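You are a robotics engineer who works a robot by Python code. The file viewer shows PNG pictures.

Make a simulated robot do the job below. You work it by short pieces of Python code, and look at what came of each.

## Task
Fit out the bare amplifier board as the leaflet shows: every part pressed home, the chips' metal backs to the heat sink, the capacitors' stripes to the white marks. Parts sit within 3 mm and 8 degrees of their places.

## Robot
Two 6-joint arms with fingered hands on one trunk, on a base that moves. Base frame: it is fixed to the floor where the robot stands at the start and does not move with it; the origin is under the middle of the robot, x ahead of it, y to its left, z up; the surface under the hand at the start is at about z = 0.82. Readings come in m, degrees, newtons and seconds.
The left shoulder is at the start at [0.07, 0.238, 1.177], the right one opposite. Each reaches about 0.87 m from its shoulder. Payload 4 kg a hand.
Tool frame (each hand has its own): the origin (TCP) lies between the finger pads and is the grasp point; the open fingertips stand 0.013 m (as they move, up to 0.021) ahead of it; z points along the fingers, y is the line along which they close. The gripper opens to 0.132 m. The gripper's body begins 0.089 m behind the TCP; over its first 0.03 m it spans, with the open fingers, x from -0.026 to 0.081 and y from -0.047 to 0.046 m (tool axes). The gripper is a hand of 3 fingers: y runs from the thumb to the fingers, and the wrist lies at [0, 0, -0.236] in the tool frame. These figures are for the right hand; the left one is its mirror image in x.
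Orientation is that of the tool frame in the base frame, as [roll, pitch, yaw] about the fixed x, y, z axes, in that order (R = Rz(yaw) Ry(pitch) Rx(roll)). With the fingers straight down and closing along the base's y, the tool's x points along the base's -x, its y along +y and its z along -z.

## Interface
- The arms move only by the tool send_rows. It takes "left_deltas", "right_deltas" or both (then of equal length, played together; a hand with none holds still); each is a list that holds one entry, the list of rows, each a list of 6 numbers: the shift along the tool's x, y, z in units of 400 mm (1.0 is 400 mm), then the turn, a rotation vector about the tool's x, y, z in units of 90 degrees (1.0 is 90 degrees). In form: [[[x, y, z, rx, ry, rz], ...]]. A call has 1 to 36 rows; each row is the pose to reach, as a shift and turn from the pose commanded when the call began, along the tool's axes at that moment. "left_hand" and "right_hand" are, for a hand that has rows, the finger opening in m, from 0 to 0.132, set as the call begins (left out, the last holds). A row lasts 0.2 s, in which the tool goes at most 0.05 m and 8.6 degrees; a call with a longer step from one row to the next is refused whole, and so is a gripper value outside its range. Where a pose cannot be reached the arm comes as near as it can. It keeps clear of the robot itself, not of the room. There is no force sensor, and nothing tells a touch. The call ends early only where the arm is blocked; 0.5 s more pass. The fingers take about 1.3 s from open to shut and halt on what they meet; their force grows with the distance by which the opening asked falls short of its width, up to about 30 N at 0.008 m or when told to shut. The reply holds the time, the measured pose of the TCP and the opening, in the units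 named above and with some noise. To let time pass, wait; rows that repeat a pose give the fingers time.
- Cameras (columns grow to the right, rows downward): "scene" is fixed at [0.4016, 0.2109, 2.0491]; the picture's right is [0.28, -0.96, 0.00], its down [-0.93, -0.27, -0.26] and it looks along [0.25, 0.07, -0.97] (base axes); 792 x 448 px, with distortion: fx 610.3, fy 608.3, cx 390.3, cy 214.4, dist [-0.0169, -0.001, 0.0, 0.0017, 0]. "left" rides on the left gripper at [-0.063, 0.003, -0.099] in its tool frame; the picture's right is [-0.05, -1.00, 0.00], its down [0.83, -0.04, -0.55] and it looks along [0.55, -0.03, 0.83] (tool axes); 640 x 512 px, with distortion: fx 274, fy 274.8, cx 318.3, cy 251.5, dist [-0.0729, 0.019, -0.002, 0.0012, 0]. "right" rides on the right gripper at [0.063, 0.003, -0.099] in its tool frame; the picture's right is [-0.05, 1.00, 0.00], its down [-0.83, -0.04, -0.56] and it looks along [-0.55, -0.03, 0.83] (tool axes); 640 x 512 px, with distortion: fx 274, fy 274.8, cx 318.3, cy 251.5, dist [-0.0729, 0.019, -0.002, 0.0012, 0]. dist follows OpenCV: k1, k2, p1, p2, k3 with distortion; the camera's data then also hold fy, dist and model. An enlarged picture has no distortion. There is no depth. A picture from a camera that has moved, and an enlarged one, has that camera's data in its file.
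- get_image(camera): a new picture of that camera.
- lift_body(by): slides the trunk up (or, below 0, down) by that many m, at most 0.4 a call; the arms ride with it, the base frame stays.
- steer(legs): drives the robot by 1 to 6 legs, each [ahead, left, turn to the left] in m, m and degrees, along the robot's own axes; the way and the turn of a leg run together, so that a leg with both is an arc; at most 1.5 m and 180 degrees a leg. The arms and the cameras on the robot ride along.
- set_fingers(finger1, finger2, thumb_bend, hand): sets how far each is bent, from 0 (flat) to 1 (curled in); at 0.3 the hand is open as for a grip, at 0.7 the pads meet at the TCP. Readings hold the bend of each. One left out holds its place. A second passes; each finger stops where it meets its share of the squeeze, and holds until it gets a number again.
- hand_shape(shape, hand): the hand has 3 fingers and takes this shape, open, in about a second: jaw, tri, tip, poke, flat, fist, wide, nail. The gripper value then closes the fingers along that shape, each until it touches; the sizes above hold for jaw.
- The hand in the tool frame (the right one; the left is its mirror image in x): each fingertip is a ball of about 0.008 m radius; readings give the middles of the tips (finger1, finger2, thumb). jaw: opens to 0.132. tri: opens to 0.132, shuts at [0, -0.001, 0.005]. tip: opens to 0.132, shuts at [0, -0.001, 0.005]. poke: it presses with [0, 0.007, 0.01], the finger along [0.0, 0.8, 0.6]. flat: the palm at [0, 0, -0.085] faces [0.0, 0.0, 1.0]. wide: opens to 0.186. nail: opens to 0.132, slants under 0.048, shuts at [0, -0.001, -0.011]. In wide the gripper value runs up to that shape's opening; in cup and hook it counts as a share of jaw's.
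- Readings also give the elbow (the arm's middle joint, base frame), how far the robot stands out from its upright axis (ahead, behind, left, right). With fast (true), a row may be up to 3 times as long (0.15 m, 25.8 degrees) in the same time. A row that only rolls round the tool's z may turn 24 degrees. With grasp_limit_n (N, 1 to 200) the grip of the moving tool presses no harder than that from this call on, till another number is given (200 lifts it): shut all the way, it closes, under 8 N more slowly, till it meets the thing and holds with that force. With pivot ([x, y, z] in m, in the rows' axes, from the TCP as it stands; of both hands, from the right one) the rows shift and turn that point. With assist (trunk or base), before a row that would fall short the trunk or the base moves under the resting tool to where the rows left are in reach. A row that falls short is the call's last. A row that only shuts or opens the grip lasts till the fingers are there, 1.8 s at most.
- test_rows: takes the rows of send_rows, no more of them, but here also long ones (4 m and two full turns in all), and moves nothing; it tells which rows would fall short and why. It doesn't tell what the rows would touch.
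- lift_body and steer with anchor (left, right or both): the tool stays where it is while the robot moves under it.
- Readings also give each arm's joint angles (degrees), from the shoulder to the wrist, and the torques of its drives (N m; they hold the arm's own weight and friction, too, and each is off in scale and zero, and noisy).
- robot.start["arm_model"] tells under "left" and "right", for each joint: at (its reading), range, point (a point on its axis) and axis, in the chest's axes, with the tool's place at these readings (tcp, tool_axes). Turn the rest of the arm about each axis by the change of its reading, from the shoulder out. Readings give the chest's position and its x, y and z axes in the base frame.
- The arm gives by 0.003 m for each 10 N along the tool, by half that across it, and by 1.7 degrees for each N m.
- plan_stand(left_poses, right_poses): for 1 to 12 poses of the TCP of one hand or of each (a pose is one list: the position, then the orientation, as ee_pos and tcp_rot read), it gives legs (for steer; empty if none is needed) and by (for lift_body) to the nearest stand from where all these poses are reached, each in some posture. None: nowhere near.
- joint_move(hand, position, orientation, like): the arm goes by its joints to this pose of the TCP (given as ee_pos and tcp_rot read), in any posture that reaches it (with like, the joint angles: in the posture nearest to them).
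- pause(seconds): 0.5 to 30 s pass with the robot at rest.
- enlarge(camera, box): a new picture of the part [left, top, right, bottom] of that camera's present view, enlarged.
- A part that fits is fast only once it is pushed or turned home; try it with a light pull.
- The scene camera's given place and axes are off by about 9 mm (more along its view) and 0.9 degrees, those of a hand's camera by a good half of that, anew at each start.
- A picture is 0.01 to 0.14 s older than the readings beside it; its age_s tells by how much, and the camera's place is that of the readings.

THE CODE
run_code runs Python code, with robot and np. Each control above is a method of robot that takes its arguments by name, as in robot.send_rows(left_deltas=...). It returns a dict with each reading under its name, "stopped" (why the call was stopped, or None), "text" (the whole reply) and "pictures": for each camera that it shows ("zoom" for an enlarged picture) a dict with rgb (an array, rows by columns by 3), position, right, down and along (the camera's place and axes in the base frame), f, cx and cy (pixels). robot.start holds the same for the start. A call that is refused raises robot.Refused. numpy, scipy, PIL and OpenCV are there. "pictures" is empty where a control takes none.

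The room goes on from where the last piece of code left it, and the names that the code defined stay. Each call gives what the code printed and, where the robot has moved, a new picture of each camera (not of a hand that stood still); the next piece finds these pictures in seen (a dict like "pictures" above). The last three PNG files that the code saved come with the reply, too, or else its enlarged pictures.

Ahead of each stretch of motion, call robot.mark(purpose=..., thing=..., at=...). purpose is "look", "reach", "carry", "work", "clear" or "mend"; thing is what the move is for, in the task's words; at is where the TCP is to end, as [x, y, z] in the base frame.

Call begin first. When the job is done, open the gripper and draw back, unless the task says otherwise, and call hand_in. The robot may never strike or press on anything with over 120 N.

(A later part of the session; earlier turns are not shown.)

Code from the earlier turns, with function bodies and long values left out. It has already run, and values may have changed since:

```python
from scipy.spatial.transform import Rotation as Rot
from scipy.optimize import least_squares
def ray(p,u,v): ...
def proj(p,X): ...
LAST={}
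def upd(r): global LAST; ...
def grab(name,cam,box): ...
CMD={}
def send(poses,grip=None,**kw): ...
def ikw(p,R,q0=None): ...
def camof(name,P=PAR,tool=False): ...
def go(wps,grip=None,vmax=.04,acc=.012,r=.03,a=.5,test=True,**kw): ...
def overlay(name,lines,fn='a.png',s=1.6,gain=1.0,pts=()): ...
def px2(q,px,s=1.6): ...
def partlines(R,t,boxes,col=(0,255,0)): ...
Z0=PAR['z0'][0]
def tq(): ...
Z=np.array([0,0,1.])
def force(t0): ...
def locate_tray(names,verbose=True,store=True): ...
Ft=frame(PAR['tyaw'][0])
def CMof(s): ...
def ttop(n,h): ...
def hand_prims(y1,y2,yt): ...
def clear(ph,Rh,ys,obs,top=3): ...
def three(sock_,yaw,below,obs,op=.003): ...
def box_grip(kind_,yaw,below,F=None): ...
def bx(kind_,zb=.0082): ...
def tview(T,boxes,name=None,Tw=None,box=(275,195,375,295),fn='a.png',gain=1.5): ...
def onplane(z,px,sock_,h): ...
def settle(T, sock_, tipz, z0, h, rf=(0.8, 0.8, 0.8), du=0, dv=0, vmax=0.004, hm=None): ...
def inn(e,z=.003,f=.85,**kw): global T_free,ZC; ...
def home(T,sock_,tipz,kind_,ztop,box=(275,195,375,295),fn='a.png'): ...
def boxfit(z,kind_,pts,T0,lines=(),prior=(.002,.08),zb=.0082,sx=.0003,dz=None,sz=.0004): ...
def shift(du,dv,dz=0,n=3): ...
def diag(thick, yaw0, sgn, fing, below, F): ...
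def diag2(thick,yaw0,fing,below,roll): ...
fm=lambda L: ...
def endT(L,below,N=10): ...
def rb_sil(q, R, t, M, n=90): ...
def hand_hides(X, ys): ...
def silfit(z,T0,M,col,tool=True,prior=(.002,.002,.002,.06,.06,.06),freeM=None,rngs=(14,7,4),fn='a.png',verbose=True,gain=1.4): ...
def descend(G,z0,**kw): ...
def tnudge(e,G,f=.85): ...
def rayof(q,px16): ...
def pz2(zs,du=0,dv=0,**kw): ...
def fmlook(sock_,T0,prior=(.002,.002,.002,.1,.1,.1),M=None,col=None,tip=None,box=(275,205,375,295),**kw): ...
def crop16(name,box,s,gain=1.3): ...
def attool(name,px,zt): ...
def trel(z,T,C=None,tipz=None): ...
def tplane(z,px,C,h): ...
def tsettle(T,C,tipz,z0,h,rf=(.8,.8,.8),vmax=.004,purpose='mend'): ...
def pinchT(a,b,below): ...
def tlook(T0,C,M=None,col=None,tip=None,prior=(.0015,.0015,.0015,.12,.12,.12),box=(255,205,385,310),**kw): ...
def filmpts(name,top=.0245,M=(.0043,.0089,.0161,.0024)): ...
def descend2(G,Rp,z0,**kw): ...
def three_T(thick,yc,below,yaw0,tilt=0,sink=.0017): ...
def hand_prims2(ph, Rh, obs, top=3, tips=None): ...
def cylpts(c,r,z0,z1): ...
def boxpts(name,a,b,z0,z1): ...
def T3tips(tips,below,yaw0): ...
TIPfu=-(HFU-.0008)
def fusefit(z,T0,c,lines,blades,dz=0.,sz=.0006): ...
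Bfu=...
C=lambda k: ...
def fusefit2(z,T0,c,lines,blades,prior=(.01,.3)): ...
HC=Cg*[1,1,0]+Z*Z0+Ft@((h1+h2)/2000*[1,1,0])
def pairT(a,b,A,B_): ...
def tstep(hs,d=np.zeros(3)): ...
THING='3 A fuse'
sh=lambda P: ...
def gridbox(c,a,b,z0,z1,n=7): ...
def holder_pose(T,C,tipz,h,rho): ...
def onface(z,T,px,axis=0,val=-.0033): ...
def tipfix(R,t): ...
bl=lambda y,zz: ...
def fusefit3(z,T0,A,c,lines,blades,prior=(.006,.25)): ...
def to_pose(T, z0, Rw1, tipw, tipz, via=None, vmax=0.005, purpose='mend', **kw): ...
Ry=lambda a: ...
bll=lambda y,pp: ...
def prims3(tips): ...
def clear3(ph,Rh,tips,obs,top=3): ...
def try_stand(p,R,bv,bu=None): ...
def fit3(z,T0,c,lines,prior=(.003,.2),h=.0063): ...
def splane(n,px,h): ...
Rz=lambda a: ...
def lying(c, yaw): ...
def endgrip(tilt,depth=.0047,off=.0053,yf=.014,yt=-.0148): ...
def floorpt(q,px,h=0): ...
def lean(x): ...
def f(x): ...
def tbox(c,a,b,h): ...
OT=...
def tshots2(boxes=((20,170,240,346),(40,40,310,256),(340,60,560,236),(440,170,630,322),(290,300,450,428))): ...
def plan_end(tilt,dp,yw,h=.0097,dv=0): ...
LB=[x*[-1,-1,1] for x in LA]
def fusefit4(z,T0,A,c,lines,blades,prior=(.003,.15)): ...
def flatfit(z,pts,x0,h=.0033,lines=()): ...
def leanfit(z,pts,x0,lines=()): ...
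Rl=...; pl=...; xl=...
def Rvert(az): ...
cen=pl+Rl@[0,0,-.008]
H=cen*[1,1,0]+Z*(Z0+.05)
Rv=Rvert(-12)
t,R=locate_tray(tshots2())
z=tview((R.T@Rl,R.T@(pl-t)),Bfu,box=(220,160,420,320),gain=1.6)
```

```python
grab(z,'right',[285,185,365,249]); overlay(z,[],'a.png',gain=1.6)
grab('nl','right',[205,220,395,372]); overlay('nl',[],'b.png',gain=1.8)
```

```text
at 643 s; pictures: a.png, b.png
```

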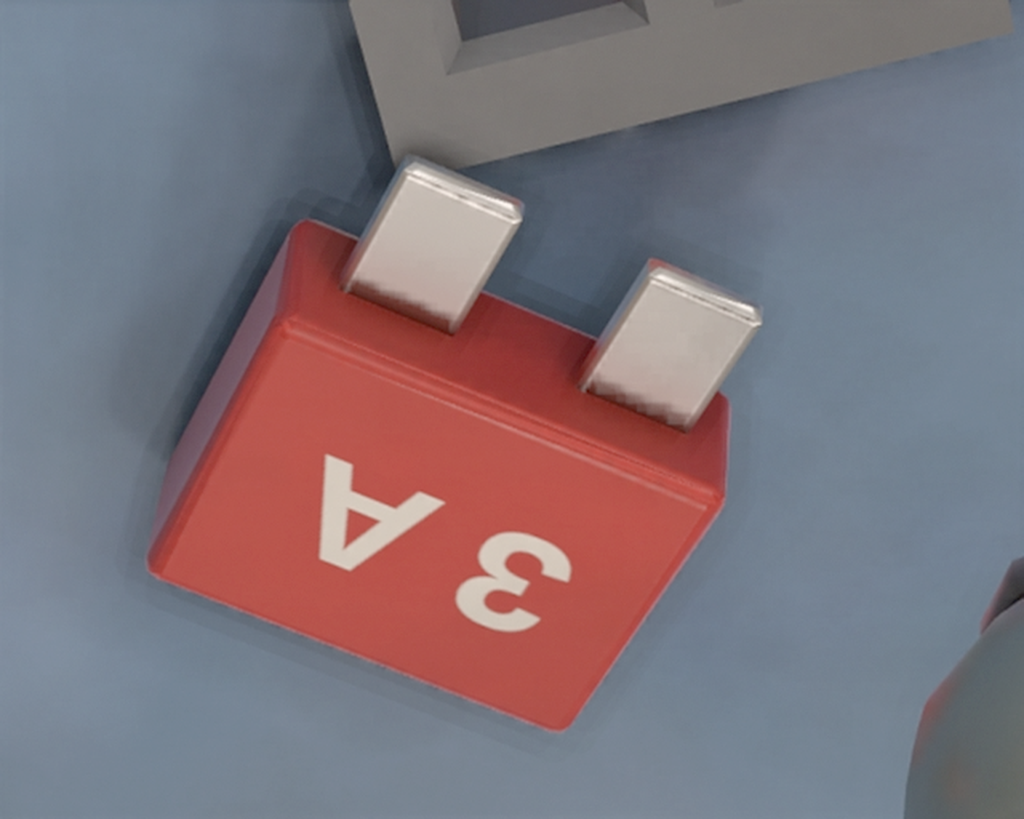

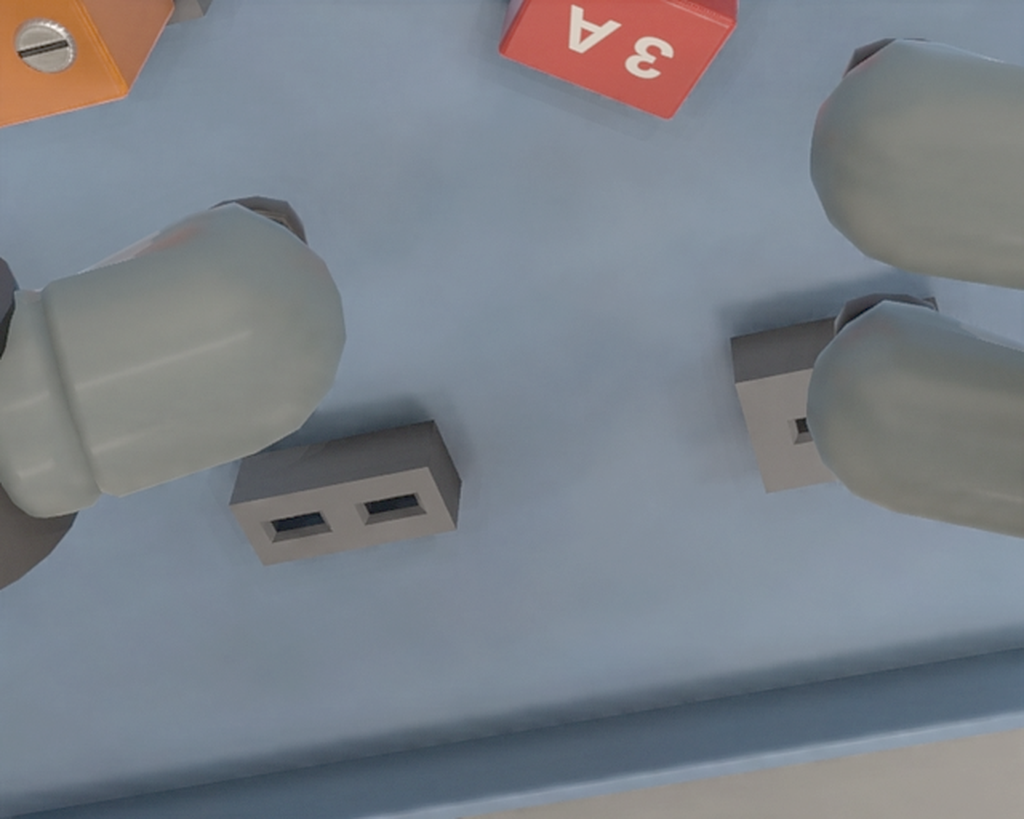

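```python
def toolpt(n,px,x):
    q=camof(n,tool=True); o,d=ray(q,*px2(q,px)); return (o+d*(x-o[0])/d[0])*1000
print('thumb nail',toolpt('nl',(306,240),0).round(1),toolpt('nl',(288,202),.003).round(1),'ball front',toolpt('nl',(346,325),0).round(1))
print('f2 nail',toolpt('nl',(834,335),-.012).round(1),toolpt('nl',(850,301),-.009).round(1),'ball front',toolpt('nl',(807,410),-.012).round(1))
print(LAST['right_fingertips'])
Rl,pl,xl=leanfit(z,[(LB[0],(325,454)),(LB[1],(445,502)),(LB[2],(320,558)),(LB[3],(350,571)),(C('t+-'),(566,735)),(C('t++'),(143,572)),(C('b++'),(280,322)),(C('b+-'),(727,503)),(C('b-+'),(299,213)),(C('b--'),(733,395))],xl)
for k in ('t++','t+-','b++','b+-'): print(k,(Ft.T@(pl+Rl@np.array(C(k))-HC)*1000).round(1))
for y in (.0075,.0025,-.0075): print((Ft.T@(pl+Rl@[0,y,TIPfu]-HC)*1000).round(1))
overlay(z,partlines(Rl,pl,Bfu),'a.png',gain=1.7)
```

```text
thumb nail [  0.  -25.   -1.6] [  3.  -26.1  -0.6] ball front [  0.  -20.2 -12.4]
f2 nail [-12.  17.  -2.] [-9.  18.3 -1.4] ball front [-12.   13.8 -10.8]
[[0.013, 0.0226, -0.0097], [-0.0117, 0.0233, -0.01], [-0.0007, -0.0322, -0.0085]]
[ -0.025    0.018  -38.948   15.6209] [ 4.3 -0.9  3.1 -1.6 -1.8 -0.6 -1.4 -1.6 -0.7  0.6  0.1  1.5 -2.7  0.7 -0.9  1.4 -0.3  0.9  0.2 -0.5]
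t++ [-19.7  25.9   6.2]
t+- [-31.6  11.2   6.2]
b++ [-8.8 17.  10.1]
b+- [-20.6   2.4  10.1]
[-3.9 10.6  8.8]
[-7.1  6.7  8.8]
[-13.3  -1.    8.8]
at 643 s; pictures: a.png
```

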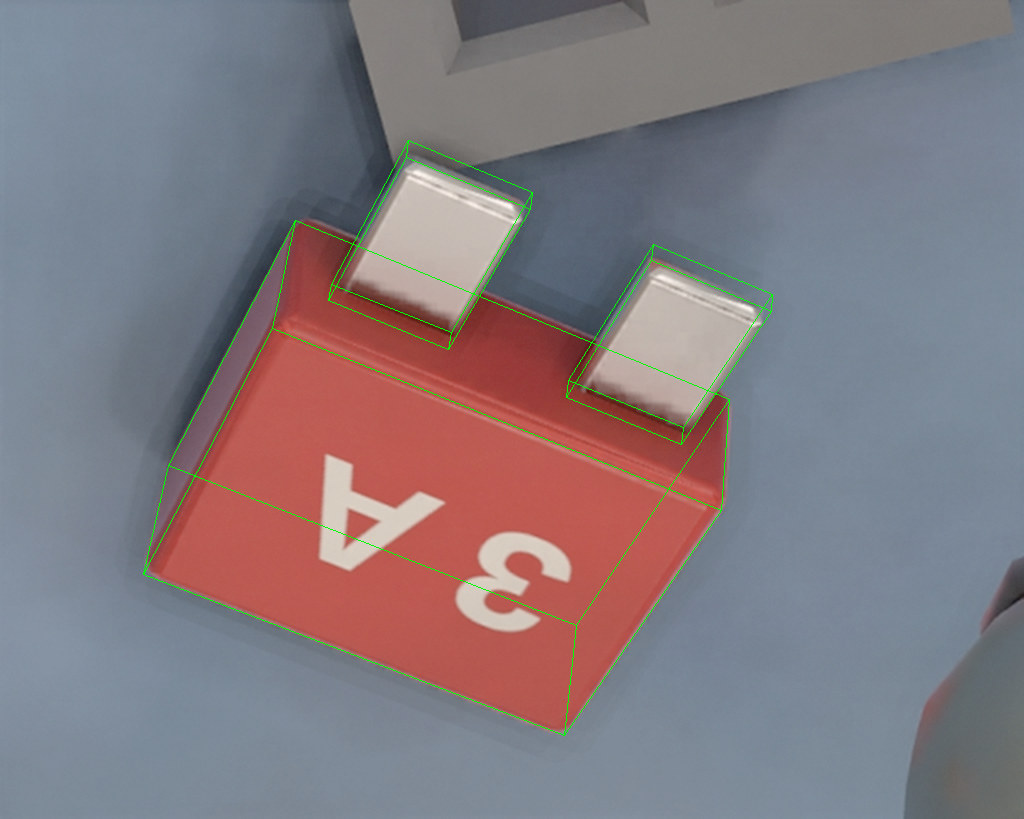

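```python
def Rnail(axis_az,tau,skew=25): return Rot.from_rotvec(Ft@Rz(axis_az)@[1,0,0]*np.radians(-tau)).as_matrix()@Rvert(axis_az-90+skew)
def nailprims(tips):
    P=[]
    for nm,tp,s,r in zip(('f1','f2','th'),np.array(tips),(1,1,-1),(.0085,.0085,.0091)):
        dip=tp+[0,s*.0203,-.0074]; P+=[(nm+' tip',tp,dip,r),(nm+' dip',dip-[.004,0,0],dip+[.004,0,0],r+.0015),(nm+' mid',dip,dip+[0,s*.017,-.027],r+.0005)]
    return P
def clearN(ph,Rh,tips,obs,top=4):
    out=[]
    for nm,pts in obs.items():
        X=(pts-ph)@Rh; best=(1,'')
        for n_,a,b,r in nailprims(tips):
            t_=np.clip((X-a)@(b-a)/((b-a)@(b-a)),0,1); best=min(best,(np.linalg.norm(X-a-t_[:,None]*(b-a),axis=1).min()-r,n_))
        out.append((round(float(best[0])*1000,1),nm,best[1]))
    return sorted(out)[:top]
def fusepts(R,p): return np.array([p+R@[x,y,zz] for x in (-.0033,.0033) for y in np.linspace(-.0092,.0092,9) for zz in np.linspace(-.0143,0,8)]+[p+R@[0,y,zz] for y in (-.0075,-.0025,.0025,.0075) for zz in (-.0218,-.018)])
OT['g2']=tbox(ttop('g2',0),.006,.0115,.0077); OT['bridge']=tbox(ttop('bridge',0),.0055,.0135,.0077); OT['capA']=tbox(ttop('capA',0),.011,.013,.0077); OT['fuse']=fusepts(Rl,pl)
tn=[[.012,.0218,-.0105],[-.012,.0218,-.0105],[0,-.0287,-.0105]]
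Rs=Rnail(80,22); Gs=HC+Ft@[-.018,.0372,.0112]-Rs@tn[2]
print([(Ft.T@(Gs+Rs@x-HC)*1000).round(1) for x in tn],clearN(Gs,Rs,tn,OT,5),ikw(Gs,Rs)[0].round(0))
robot.mark(purpose='mend',thing=THING,at=list(Gs)); d=Gs+Z*.018-t
go([(CMD['p']+d,Rs)],vmax=.012,acc=.004,a=0); tq(); print(LAST['right_bend'],LAST['right_gripper_width'])
t,R=locate_tray(tshots2()); z=tview((R.T@Rl,R.T@(pl-t)),Bfu,box=(220,170,420,330),gain=1.6); print(z)
print([(Ft.T@(t+R@np.array(x)-HC)*1000).round(1) for x in LAST['right_fingertips']])
```

```text
[array([ 4.4, -8.1, 23.3]), array([-17.3, -14.6,  15.1]), array([-18. ,  37.2,  11.2])] [(2.1, 'floor', 'th tip'), (3.6, 'fuse', 'th tip'), (5.2, 't1', 'th dip'), (5.7, 'holder', 'f2 tip'), (15.9, 'g2', 'f2 dip')] [-27.  28.   0. 109.   5. -69. 127.]
t 644.9 tcp uvz [0.7179 0.5243 0.8502] rot [170.5, -19.8, 26.7] w 0.0258 | base uv [0.2017 0.6711] phi 36.2 chest z 1.3946 | q [-27.8, 31.6, 0.0, 112.8, 8.2, -71.5, 128.8]
   err uvz mm [-1.3 -0.5 -0.5] rot [0.16 0.09 0.15]
   torques [0.66, 5.65, -0.42, 5.28, -0.48, 0.15, 0.09] tips [[0.0117, 0.0213, -0.0112], [-0.0119, 0.0218, -0.0109], [-0.0005, -0.0216, -0.0123]]
[0.67, 0.68, 0.51] 0.0258
   tray: n 121 rms mm 0.21 d [-0.2  2.2 -1.5] [-0.03  0.02 -0.09] sd [0.06 0.1  0.1 ] tcp [717.7 526.5 848.7]
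r288_z
[array([ 4.1, -7. , 41.7]), array([-17. , -13.9,  33.6]), array([-17.2,  31. ,  32. ])]
at 645 s; pictures: scene, right, a.png
```

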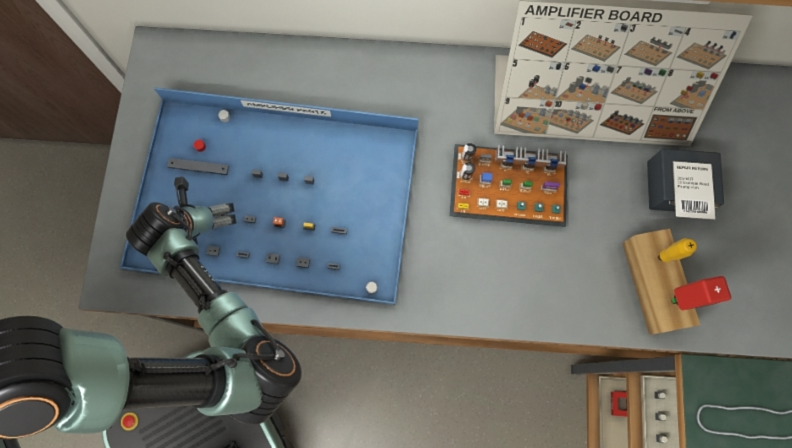

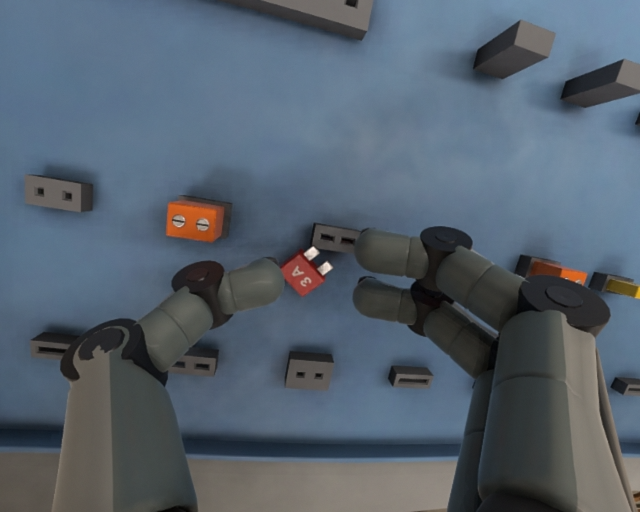

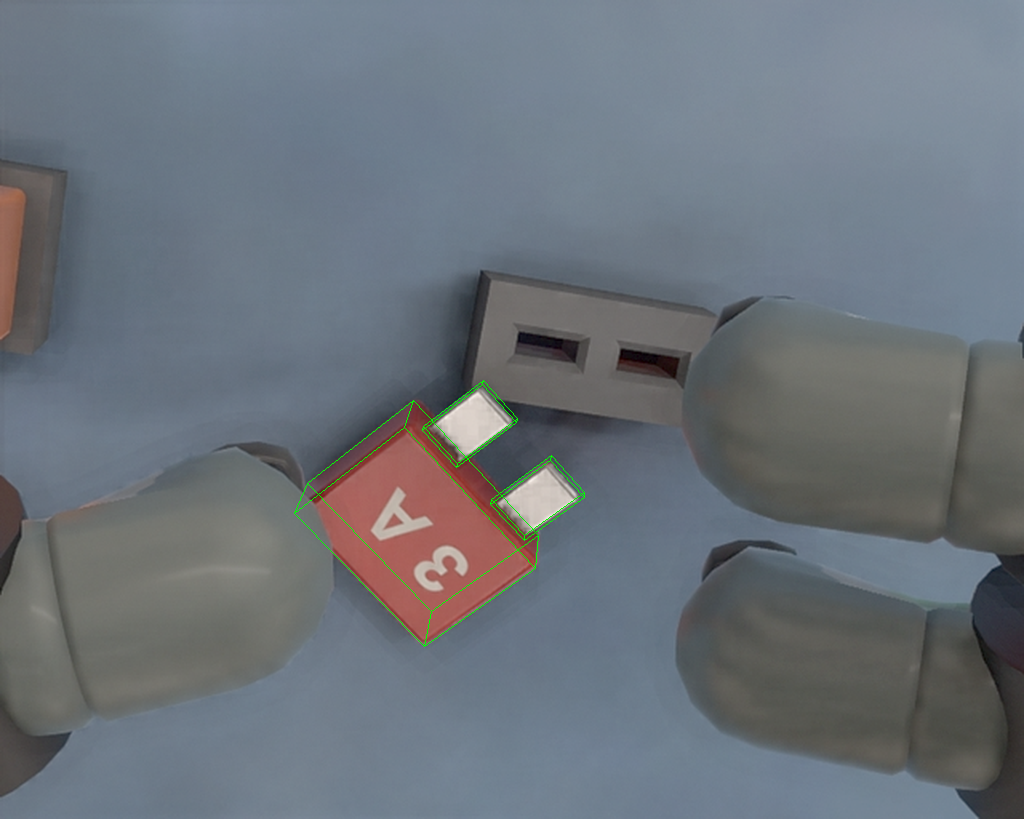

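```python
tn=np.array(LAST['right_fingertips']); th=t+R@tn[2]; p=CMD['p'].copy(); Rn=CMD['R']
X=lambda u,v,h:(p+HC+Ft@np.array([u,v,h])/1000-th,Rn)
G1=t+HC+Ft@[-.018,.0368,.011]-th; print(clearN(G1,R,tn,OT,5))
robot.mark(purpose='mend',thing=THING,at=list(X(-19,25,11)[0])); T_free=list(LAST['right_joint torques'])
send([X(-17.6,34,29),X(-18,36.5,23),X(-18,37,17),X(-18,37,13),X(-18,36,11.2),X(-18.2,33.5,11),X(-18.5,30.5,11),X(-18.8,27.5,11),X(-19,25.5,11),X(-19,24.8,11)]); force(T_free)
t,R=locate_tray(tshots2()); z=tview((R.T@Rl,R.T@(pl-t)),[],box=(270,205,380,293),gain=1.6); print(z)
print([(Ft.T@(t+R@np.array(x)-HC)*1000).round(1) for x in LAST['right_fingertips']])
```

```text
[(0.6, 'fuse', 'f2 tip'), (1.9, 'floor', 'th tip'), (4.6, 'holder', 'f1 tip'), (5.2, 't1', 'th dip'), (19.2, 'g2', 'f2 dip')]
t 647.0 tcp uvz [0.7165 0.5192 0.8295] rot [170.6, -19.9, 26.6] w 0.0258 | base uv [0.2017 0.6711] phi 36.2 chest z 1.3946 | q [-28.1, 29.9, 0.0, 109.4, 6.9, -67.9, 127.9]
   err uvz mm [-0.7  0.5 -0.3] rot [0.28 0.02 0.08]
   hand pushes with uvz N [ 0.2  0.2 -2.1]
   tray: n 76 rms mm 0.22 d [-1.6  1.  -0.8] [-0.09  0.09 -0.15] sd [0.06 0.1  0.12] tcp [714.9 520.1 828.7]
r289_z
[array([  1.5, -13.4,  21.7]), array([-19.6, -20.2,  13.5]), array([-19.7,  24.6,  11.9])]
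at 647 s; pictures: scene, right, a.png
```

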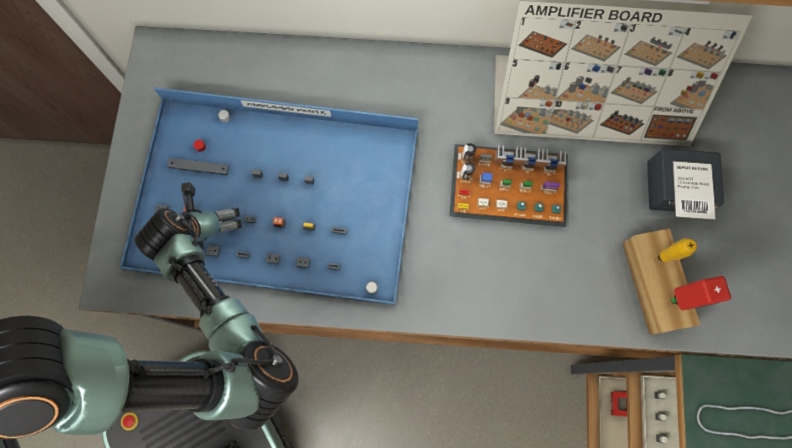

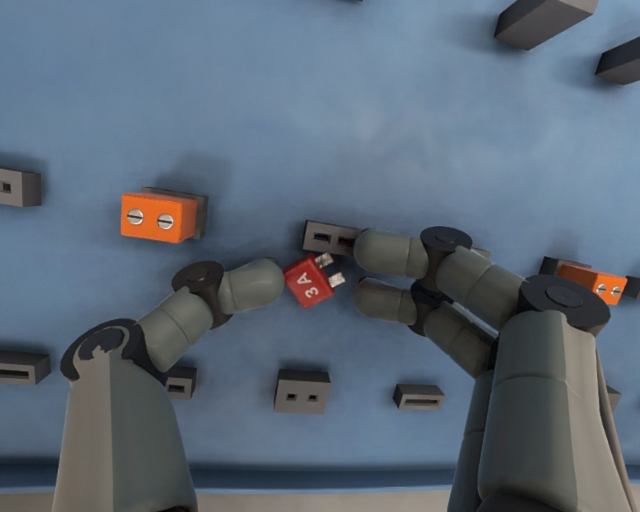

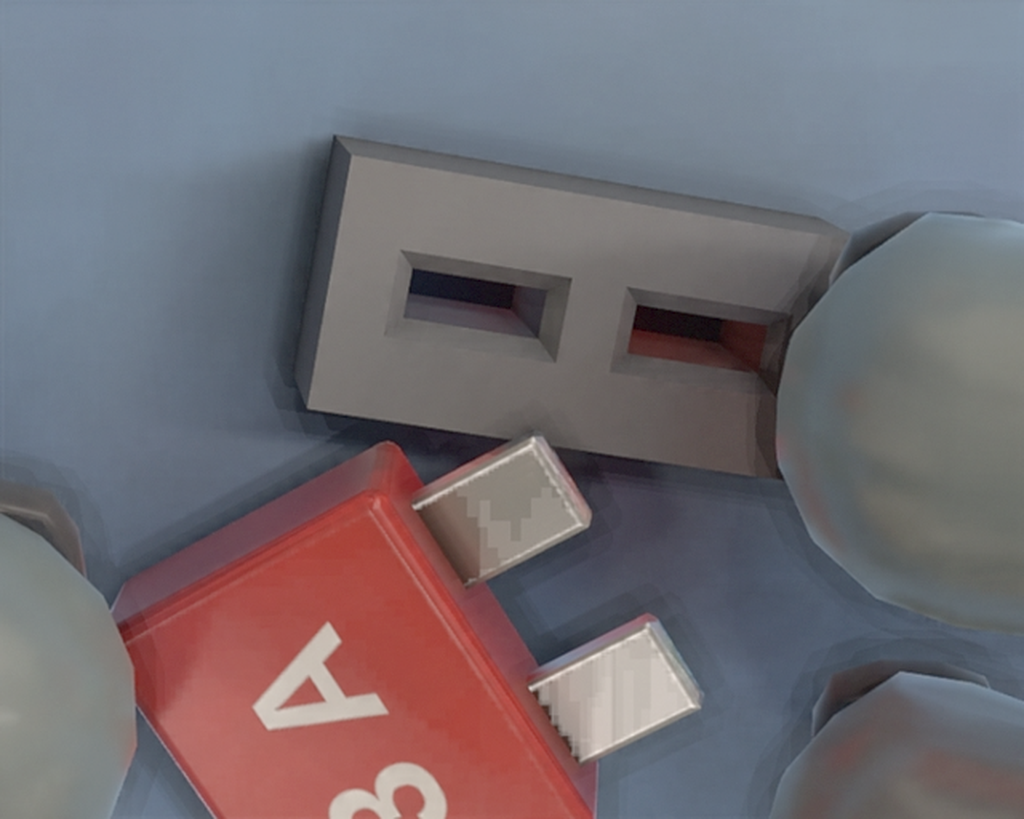

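```python
grab(z,'right',[275,240,365,312]); overlay(z,[],'a.png',gain=1.6)
```

```text
at 647 s; pictures: a.png
```

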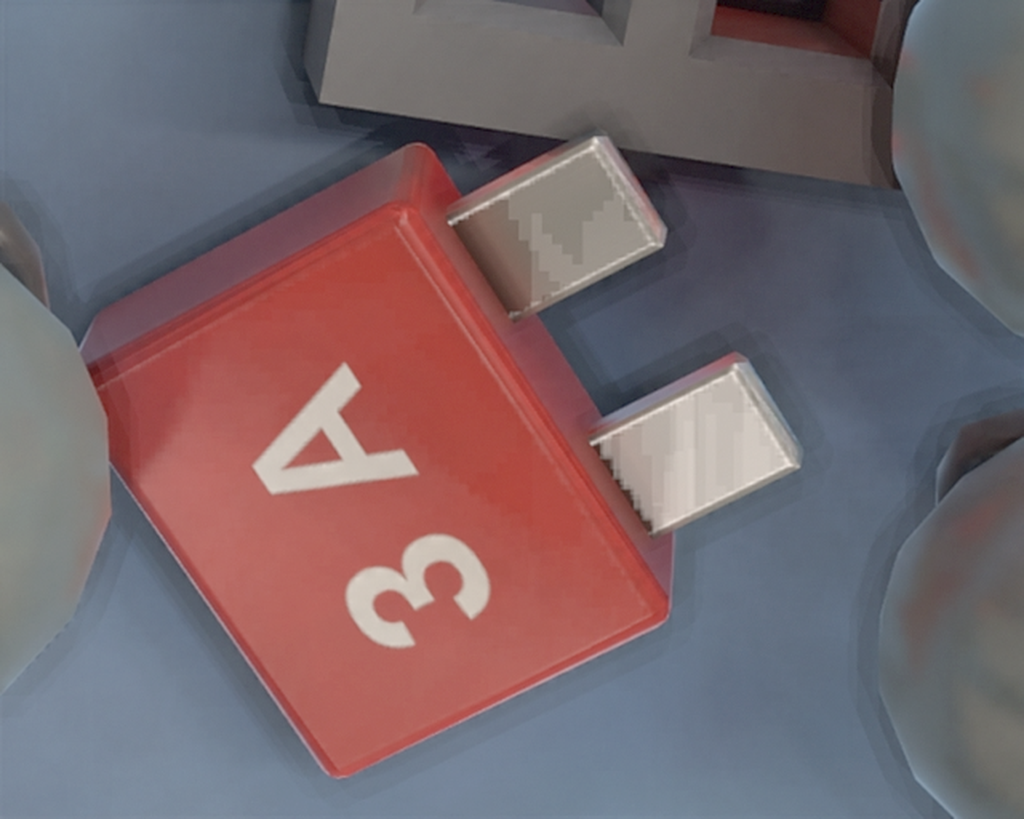

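```python
Rl,pl,xl=leanfit(z,[(LB[0],(345,361)),(LB[1],(418,473)),(LB[2],(251,467)),(LB[3],(271,495)),(C('t+-'),(336,783)),(C('b++'),(401,200)),(C('b+-'),(672,620)),(C('b-+'),(422,136))],[-.024,.011,-52,14])
for k in ('t++','t+-','b++','b+-'): print(k,(Ft.T@(pl+Rl@np.array(C(k))-HC)*1000).round(1))
for y in (.0075,.0025,-.0075): print((Ft.T@(pl+Rl@[0,y,TIPfu]-HC)*1000).round(1))
OT['fuse']=fusepts(Rl,pl); OT3={k:v for k,v in OT.items() if k not in('floor','fuse')}
def nailpose(dp,tau,dyaw=0,h=.010,a=.0185):
    R_=Rnail(xl[2]+90+dyaw,tau); c=(pl+Rl@[0,0,-dp])*[1,1,0]+Z*(Z0+h); G_=c-R_@[-.006,0,-.0116]; return G_,R_,[[.012,a,-.0112],[-.012,a,-.0112],[0,-a,-.012]]
for dp in (.004,.006):
  for tau in (0,10,20):
    for dy in (0,10):
      G_,R_,tp=nailpose(dp,tau,dy); print(dp,tau,dy,clearN(G_,R_,tp,OT3,3),ikw(G_,R_)[0][6].round(0))
```

```text
[ -0.024    0.0119 -48.1833  14.7821] [ 2.2  1.4  2.8  0.2 -2.7 -2.  -2.6 -1.9  0.6  0.7  0.1  1.9  0.7 -0.4 -1.2 -0.1]
t++ [-17.5  18.8   6.2]
t+- [-31.5   6.3   6.2]
b++ [-8.1  8.3  9.9]
b+- [-22.1  -4.3   9.9]
[-4.3  1.2  8.6]
[-8.  -2.1  8.6]
[-15.5  -8.8   8.6]
0.004 0 0 [(-3.1, 't1', 'th mid'), (-0.7, 'holder', 'f1 tip'), (10.5, 'g2', 'f1 dip')] 156.0
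0.004 0 10 [(-6.1, 't1', 'th mid'), (-4.9, 'holder', 'f1 tip'), (9.3, 'g2', 'f1 dip')] 146.0
0.004 10 0 [(-6.3, 't1', 'th mid'), (1.2, 'holder', 'f1 tip'), (12.1, 'capA', 'f2 dip')] 158.0
0.004 10 10 [(-7.8, 't1', 'th mid'), (-1.6, 'holder', 'f1 tip'), (14.0, 'g2', 'f1 dip')] 149.0
0.004 20 0 [(-9.3, 't1', 'th mid'), (3.6, 'holder', 'th tip'), (11.3, 'capA', 'f2 dip')] 157.0
0.004 20 10 [(-5.9, 't1', 'th mid'), (2.3, 'holder', 'f1 tip'), (17.3, 'capA', 'f2 dip')] 149.0
0.006 0 0 [(-1.9, 't1', 'th mid'), (-0.9, 'holder', 'f1 tip'), (8.8, 'g2', 'f1 dip')] 156.0
0.006 0 10 [(-4.8, 't1', 'th mid'), (-4.7, 'holder', 'f1 tip'), (8.0, 'g2', 'f1 dip')] 146.0
0.006 10 0 [(-5.1, 't1', 'th mid'), (1.0, 'holder', 'f1 tip'), (13.7, 'capA', 'f2 dip')] 158.0
0.006 10 10 [(-7.6, 't1', 'th mid'), (-1.6, 'holder', 'f1 tip'), (12.7, 'g2', 'f1 dip')] 149.0
0.006 20 0 [(-8.6, 't1', 'th mid'), (1.9, 'holder', 'th tip'), (12.9, 'capA', 'f2 dip')] 157.0
0.006 20 10 [(-7.3, 't1', 'th mid'), (2.2, 'holder', 'f1 tip'), (18.4, 'g2', 'f1 dip')] 149.0
at 647 s; pictures: none, as the robot has not moved
```

```python
tn=np.array(LAST['right_fingertips']); th=t+R@tn[2]; p=CMD['p'].copy(); Rn=CMD['R']
way=[(-18,26.6,12),(-13.5,26.5,12),(-9.6,24.2,11.8),(-9.3,21.6,11.5),(-11.5,19.2,11.3),(-14.5,16.2,11.1),(-17.5,13.2,11),(-20.5,10.2,11),(-23,7.7,11),(-24.5,6.2,11)]
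for w in way[1:5]: print(clearN(t+HC+Ft@np.array(w)/1000-th,R,tn,OT3,2))
robot.mark(purpose='mend',thing=THING,at=list(X(*way[-1])[0])); T_free=list(LAST['right_joint torques'])
send([X(*w) for w in way]); force(T_free)
t,R=locate_tray(tshots2()); z=tview((R.T@Rl,R.T@(pl-t)),[],box=(265,225,375,313),gain=1.6); print(z)
print([(Ft.T@(t+R@np.array(x)-HC)*1000).round(1) for x in LAST['right_fingertips']])
```

```text
[(2.0, 't1', 'th dip'), (3.5, 'holder', 'f2 tip')]
[(0.2, 't1', 'th dip'), (3.0, 'holder', 'f2 tip')]
[(2.0, 't1', 'th dip'), (2.3, 'holder', 'th tip')]
[(1.3, 'holder', 'th tip'), (4.8, 't1', 'th dip')]
t 649.5 tcp uvz [0.7112 0.5021 0.8281] rot [170.4, -19.7, 26.6] w 0.0258 | base uv [0.2017 0.6711] phi 36.2 chest z 1.3946 | q [-31.2, 33.5, 0.0, 109.9, 8.8, -65.4, 130.5]
   err uvz mm [-0.8  1.7 -0.7] rot [0.04 0.16 0.02]
   hand pushes with uvz N [-0.7 -0.2  0.9]
   tray: n 92 rms mm 0.2 d [-0.9 -0.4 -0.6] [ 0.18 -0.02 -0.09] sd [0.06 0.08 0.14] tcp [710.2 501.7 827.5]
r290_z
[array([ -2.8, -32. ,  20.5]), array([-23.9, -38.8,  12.3]), array([-24. ,   6.1,  10.8])]
at 650 s; pictures: scene, right, a.png
```

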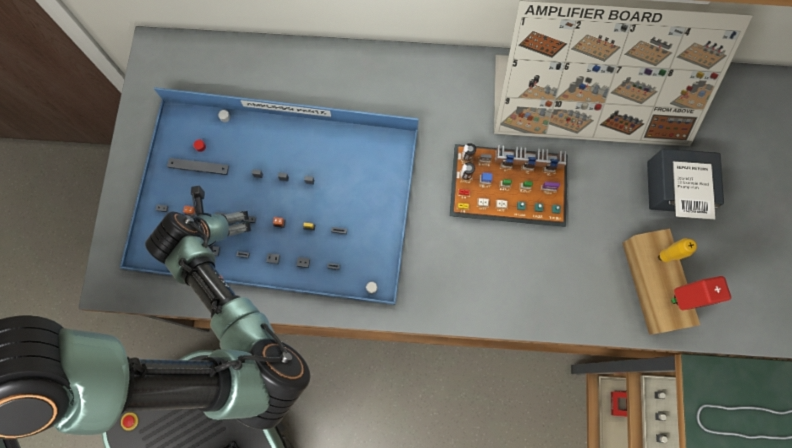

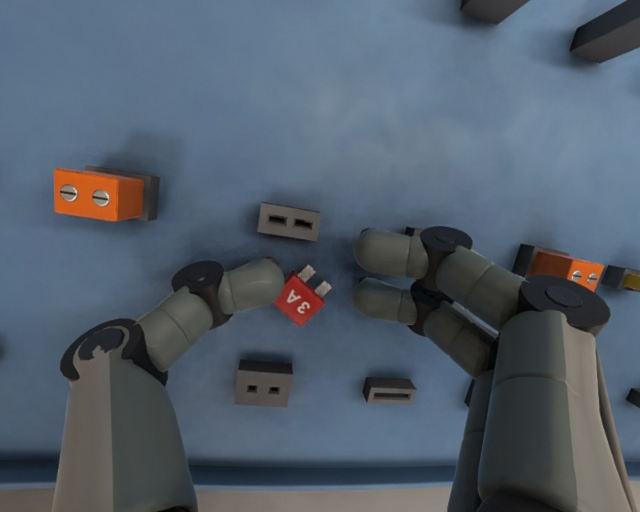

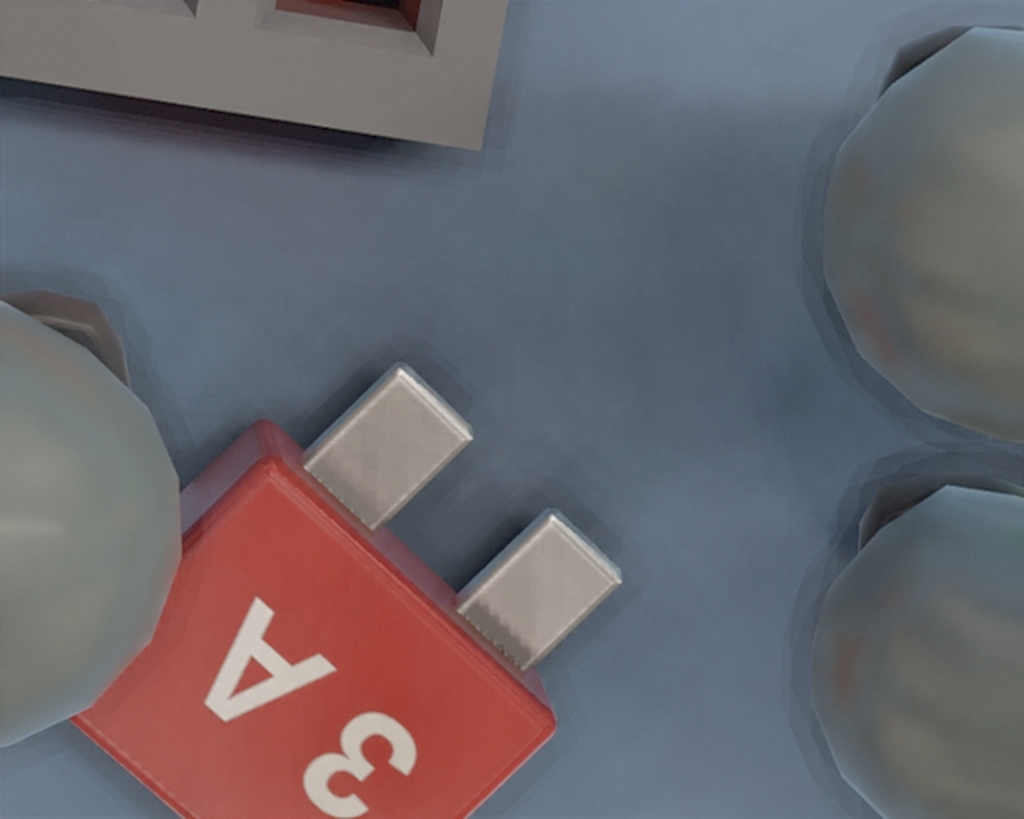

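```python
Rl,pl,xl=flatfit(z,[(LB[0],(257,596)),(LB[1],(337,670)),(LB[2],(204,703)),(LB[3],(226,722)),(C('b++'),(270,453)),(C('b+-'),(561,727)),(C('b-+'),(263,415))],[-.035,-.003,-30],lines=[(C('t++'),C('t+-'),(75,720)),(C('t++'),C('t+-'),(175,812)),(C('t+-'),C('b+-'),(475,812))])
OT['fuse']=fusepts(Rl,pl)
for dp in (.005,.007):
  for tau in (0,):
    for dy in (0,):
      G_,R_,tp=nailpose(dp,tau,dy,a=.0215); print(dp,tau,dy,clearN(G_,R_,tp,OT,6),ikw(G_,R_)[0][6].round(0),[(Ft.T@(G_+R_@x-HC)*1000).round(1) for x in tp])
overlay(z,partlines(Rl,pl,Bfu),'a.png',gain=1.7)
```

```text
[ -0.0379  -0.0042 -35.8134] [ 2.1  0.7  1.9 -0.7 -2.5  0.1 -2.7 -0.3 -0.2  2.1  1.1  0.3 -0.7 -1.3 -0.6  2.1 -0.1]
0.005 0 0 [(1.1, 'floor', 'f2 tip'), (3.0, 'fuse', 'f1 tip'), (6.6, 'g2', 'f1 dip'), (9.4, 't1', 'th mid'), (9.5, 'holder', 'th tip'), (16.4, 'capA', 'f2 tip')] 146.0 [array([-20.2, -31.7,   9.6]), array([-43.7, -27.2,   9.6]), array([-23.9,  12.8,  10.4])]
0.007 0 0 [(1.1, 'floor', 'f1 tip'), (4.3, 'fuse', 'th tip'), (5.3, 'g2', 'f1 dip'), (7.8, 'holder', 'th tip'), (9.1, 't1', 'th mid'), (18.4, 'capA', 'f2 tip')] 145.0 [array([-18.5, -32.8,   9.6]), array([-42.1, -28.3,   9.6]), array([-22.3,  11.7,  10.4])]
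at 650 s; pictures: a.png
```

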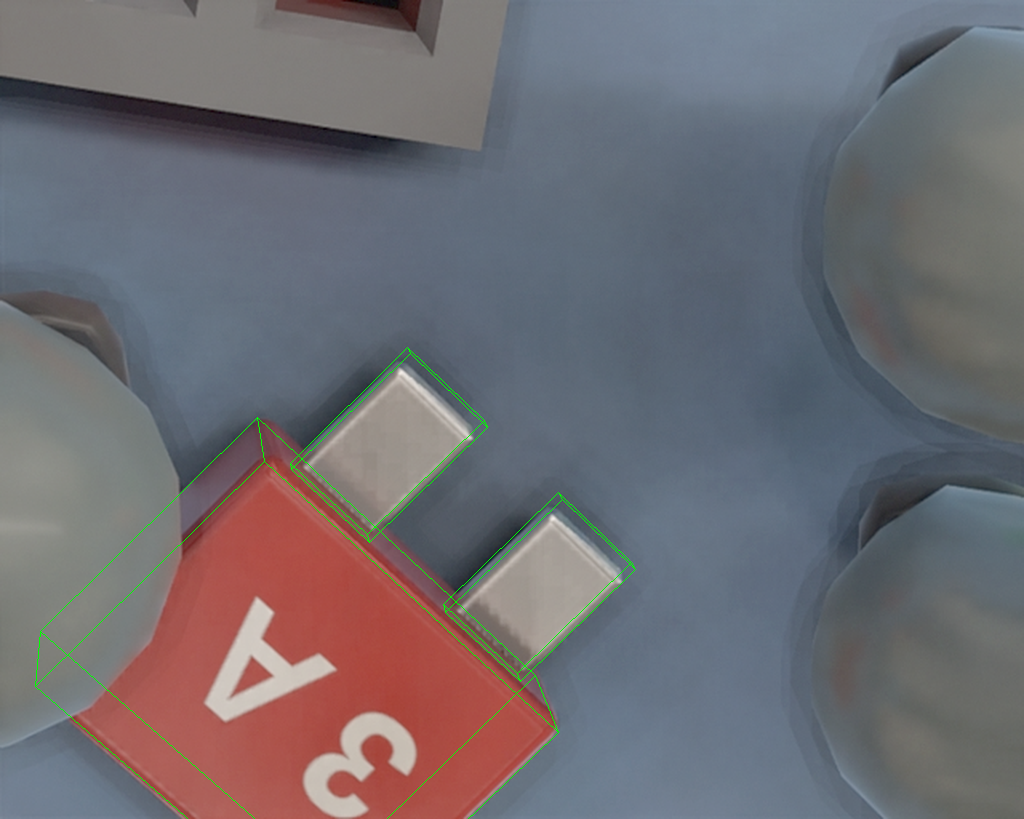

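```python
Gn,Rn_,tp=nailpose(.008,0,0,a=.0215); robot.mark(purpose='reach',thing=THING,at=list(Gn))
o=CMD['p']-t; dRc=CMD['R']@R.T
go([(CMD['p']+Ft@[.002,.003,.012],CMD['R']),(Gn+o+Z*.014,dRc@Rn_),(Gn+o+Z*.003,dRc@Rn_)],vmax=.008,acc=.003,a=0,r=.003); tq()
t,R=locate_tray(tshots2()); z=tview((R.T@Rl,R.T@(pl-t)),Bfu,box=(255,215,395,327),gain=1.6); print(z)
print('off',(Ft.T@(t-Gn)*1000).round(1),[(Ft.T@(t+R@np.array(x)-HC)*1000).round(1) for x in LAST['right_fingertips']],[(Rl.T@(t+R@np.array(x)-pl)*1000).round(1) for x in LAST['right_fingertips']])
```

```text
t 651.8 tcp uvz [0.7027 0.5048 0.8248] rot [179.6, -0.1, -0.4] w 0.0258 | base uv [0.2017 0.6711] phi 36.2 chest z 1.3946 | q [-21.8, 40.7, 0.0, 101.3, 38.2, -77.1, 145.5]
   err uvz mm [ 2.  -1.1 -2.6] rot [-0.19  0.13  0.43]
   torques [1.81, 7.16, -0.25, 4.14, -0.2, 0.01, 0.04] tips [[0.0117, 0.0213, -0.0112], [-0.0119, 0.0218, -0.0109], [-0.0005, -0.0216, -0.0123]]
   tray: n 101 rms mm 0.18 d [-2.3  1.6  0.8] [ 0.17 -0.03 -0.25] sd [0.06 0.08 0.07] tcp [700.4 506.4 825.6]
r291_z
off [ 1.5 -0.9  2.5] [array([-16.4, -33.9,  12.2]), array([-39.7, -30.1,  11.9]), array([-20.6,  10.5,  13.2])] [array([  8.9, -11.5, -34.8]), array([  8.6, -22.1, -13.6]), array([ 9.9, 22.1, -5.4])]
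at 652 s; pictures: scene, right, a.png
```

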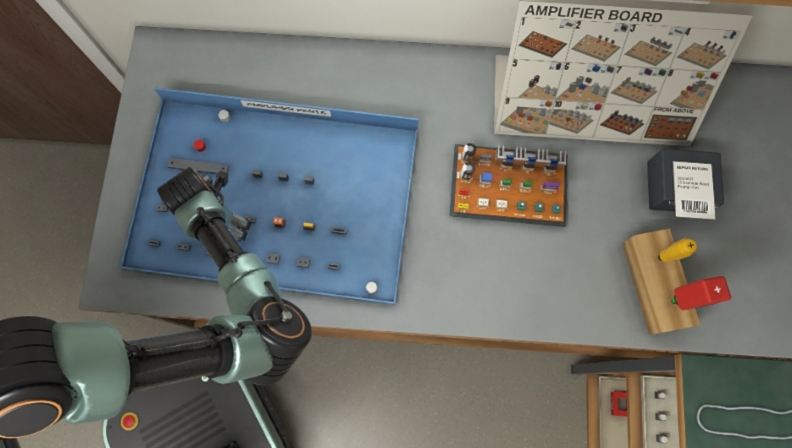

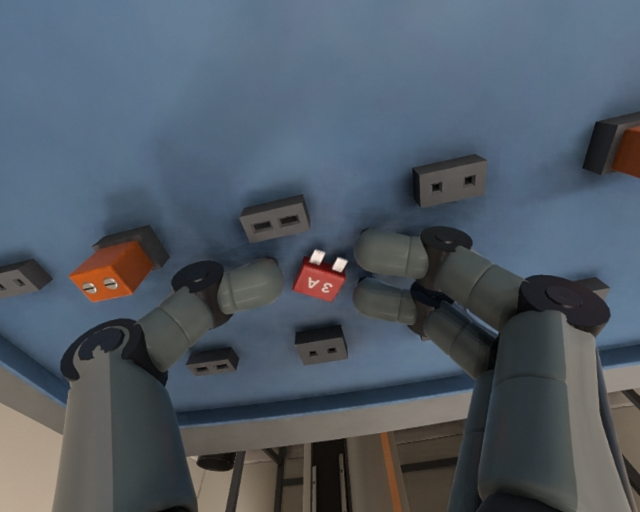

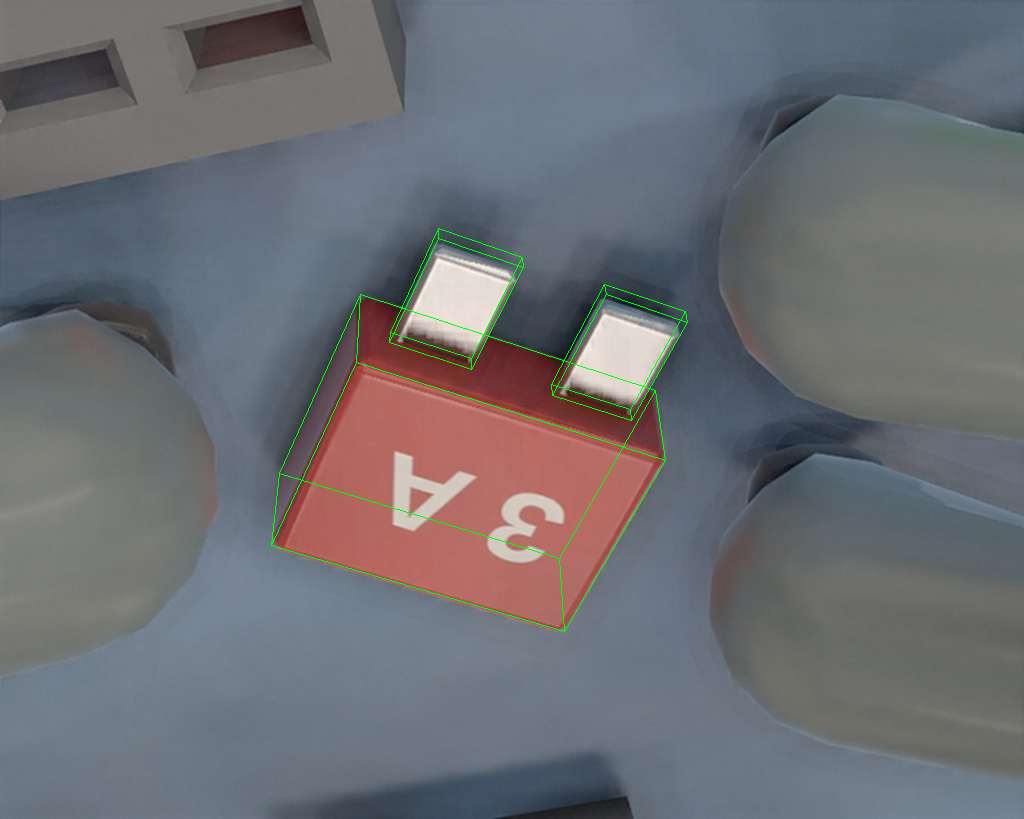

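```python
T_free=list(LAST['right_joint torques']); p=CMD['p'].copy(); d=Ft@np.array([-1.6,1.0,0])/1000
send([(p+d*a-Z*h/1000,CMD['R']) for a,h in ((.6,.6),(1,1.8),(1,2.8),(1,3.2))]); force(T_free); tq()
p=CMD['p'].copy(); send([(p,CMD['R'])],grip=0.0,grasp_limit_n=5); force(T_free); tq()
t,R=locate_tray(tshots2()); z=tview((R.T@Rl,R.T@(pl-t)),Bfu,box=(265,220,385,316),gain=1.6); print(z)
print([(Ft.T@(t+R@np.array(x)-HC)*1000).round(1) for x in LAST['right_fingertips']],[(Rl.T@(t+R@np.array(x)-pl)*1000).round(1) for x in LAST['right_fingertips']])
```

```text
t 652.7 tcp uvz [0.7001 0.5054 0.8243] rot [179.6, -0.1, -0.4] w 0.0258 | base uv [0.2017 0.6711] phi 36.2 chest z 1.3946 | q [-22.0, 40.2, 0.0, 101.3, 37.7, -77.0, 145.4]
   err uvz mm [ 0.9 -1.5  0.1] rot [-0.19  0.13  0.43]
   hand pushes with uvz N [-0.4 -0.1  0.6]
   torques [1.76, 7.33, -0.31, 4.16, -0.09, -0.07, 0.07] tips [[0.0117, 0.0213, -0.0112], [-0.0119, 0.0218, -0.0109], [-0.0005, -0.0216, -0.0123]]
t 654.0 tcp uvz [0.6997 0.5055 0.8243] rot [179.6, -0.1, -0.4] w 0.0102 | base uv [0.2017 0.6711] phi 36.2 chest z 1.3946 | q [-21.8, 40.0, 0.0, 101.1, 37.5, -77.1, 145.3]
   err uvz mm [ 0.6 -1.5  0.1] rot [-0.19  0.13  0.43]
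   hand pushes with uvz N [-0.2  0.3  0.3]
   torques [2.51, 6.84, -0.42, 4.12, -0.1, -0.07, 0.06] tips [[0.0113, 0.0058, -0.0107], [-0.0115, 0.0133, -0.0107], [0.0001, -0.018, -0.0122]]
   tray: n 111 rms mm 0.16 d [-0.9  1.8 -1.4] [ 0.13 -0.06 -0.21] sd [0.06 0.07 0.06] tcp [698.8 507.3 822.9]
r292_z
[array([-15.6, -17.7,   9. ]), array([-39.4, -20.9,   9. ]), array([-22.3,   7.8,  10.4])] [array([  5.7,   2.1, -25.9]), array([  5.7, -14.4,  -8.5]), array([ 7.1, 18.9, -5.6])]
at 654 s; pictures: scene, right, a.png
```

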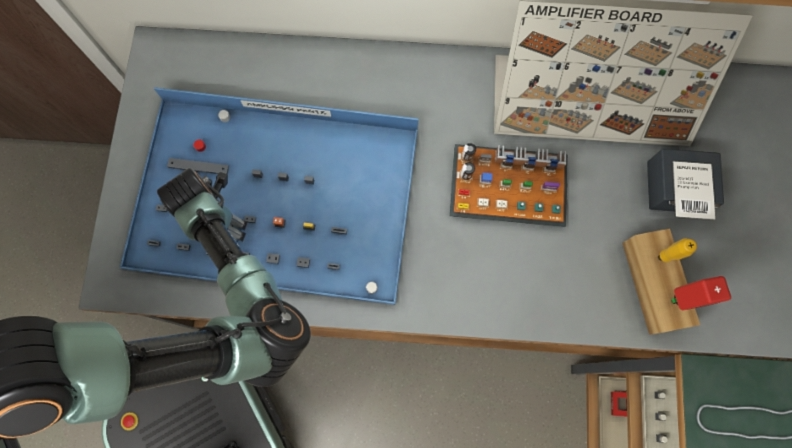

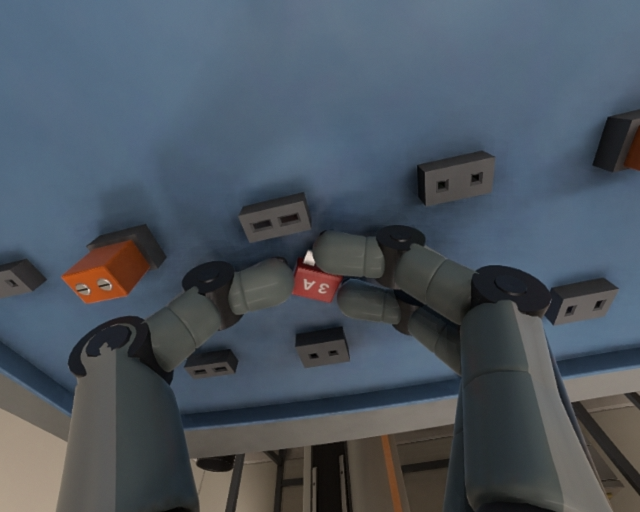

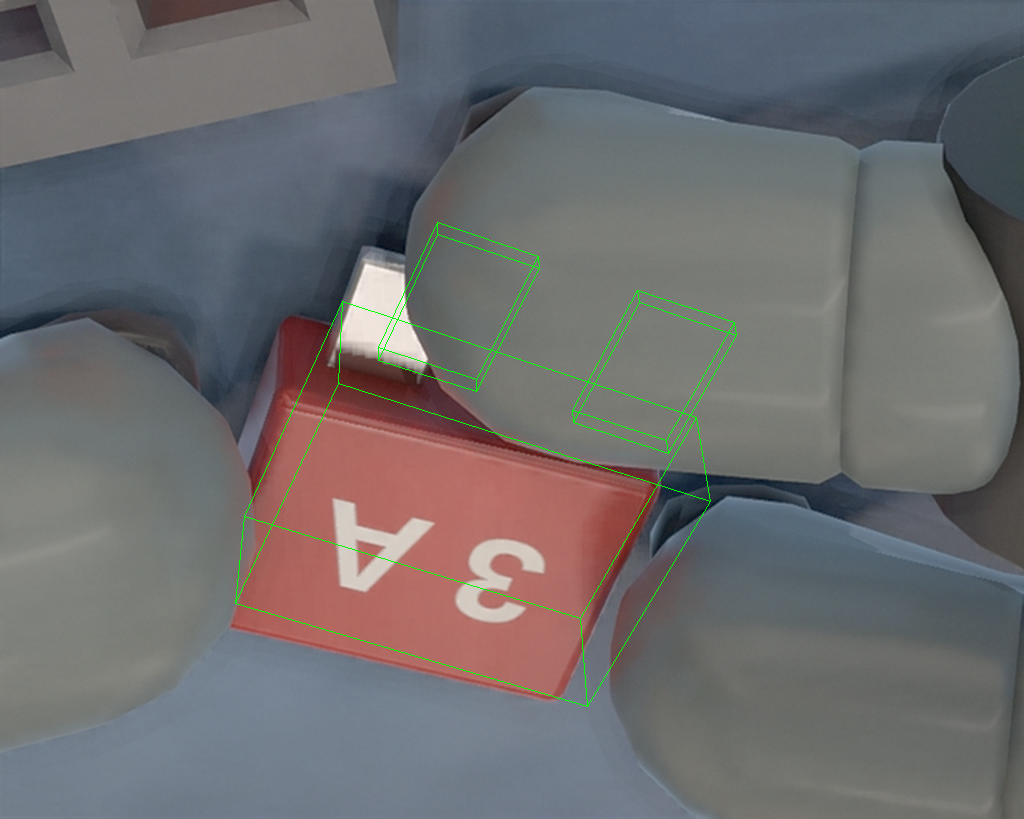

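```python
p=CMD['p'].copy(); send([(p-Z*h/1000,CMD['R']) for h in (.3,.6,.8,.8)]); force(T_free); tq()
t,R=locate_tray(tshots2()); z=tview((R.T@Rl,R.T@(pl-t)),[],box=(265,220,385,316),gain=1.6); print(z)
print([(Ft.T@(t+R@np.array(x)-HC)*1000).round(1) for x in LAST['right_fingertips']],[(Rl.T@(t+R@np.array(x)-pl)*1000).round(1) for x in LAST['right_fingertips']])
```

```text
t 655.1 tcp uvz [0.6994 0.5061 0.8243] rot [179.6, -0.1, -0.4] w 0.0072 | base uv [0.2017 0.6711] phi 36.2 chest z 1.3947 | q [-21.7, 39.8, 0.0, 101.1, 37.4, -77.1, 145.3]
   err uvz mm [ 0.3 -0.9  0.9] rot [-0.19  0.13  0.43]
   hand pushes with uvz N [-0.9  0.9 -3.6]
   torques [1.36, 5.85, -0.32, 3.35, 0.12, -0.08, -0.01] tips [[0.0113, 0.0058, -0.0107], [-0.0123, 0.0152, -0.0107], [0.0004, -0.0153, -0.0109]]
   tray: n 113 rms mm 0.16 d [-0.9  1.9 -1.4] [ 0.15 -0.08 -0.22] sd [0.06 0.07 0.06] tcp [698.5 508.  822.9]
r293_z
[array([-15.9, -17.1,   9.1]), array([-40.8, -22. ,   9.1]), array([-22.8,   5.7,   9.2])] [array([  5.8,   2.4, -25.3]), array([  5.8, -16.1,  -8. ]), array([ 5.9, 16.9, -6.4])]
at 655 s; pictures: scene, a.png
```

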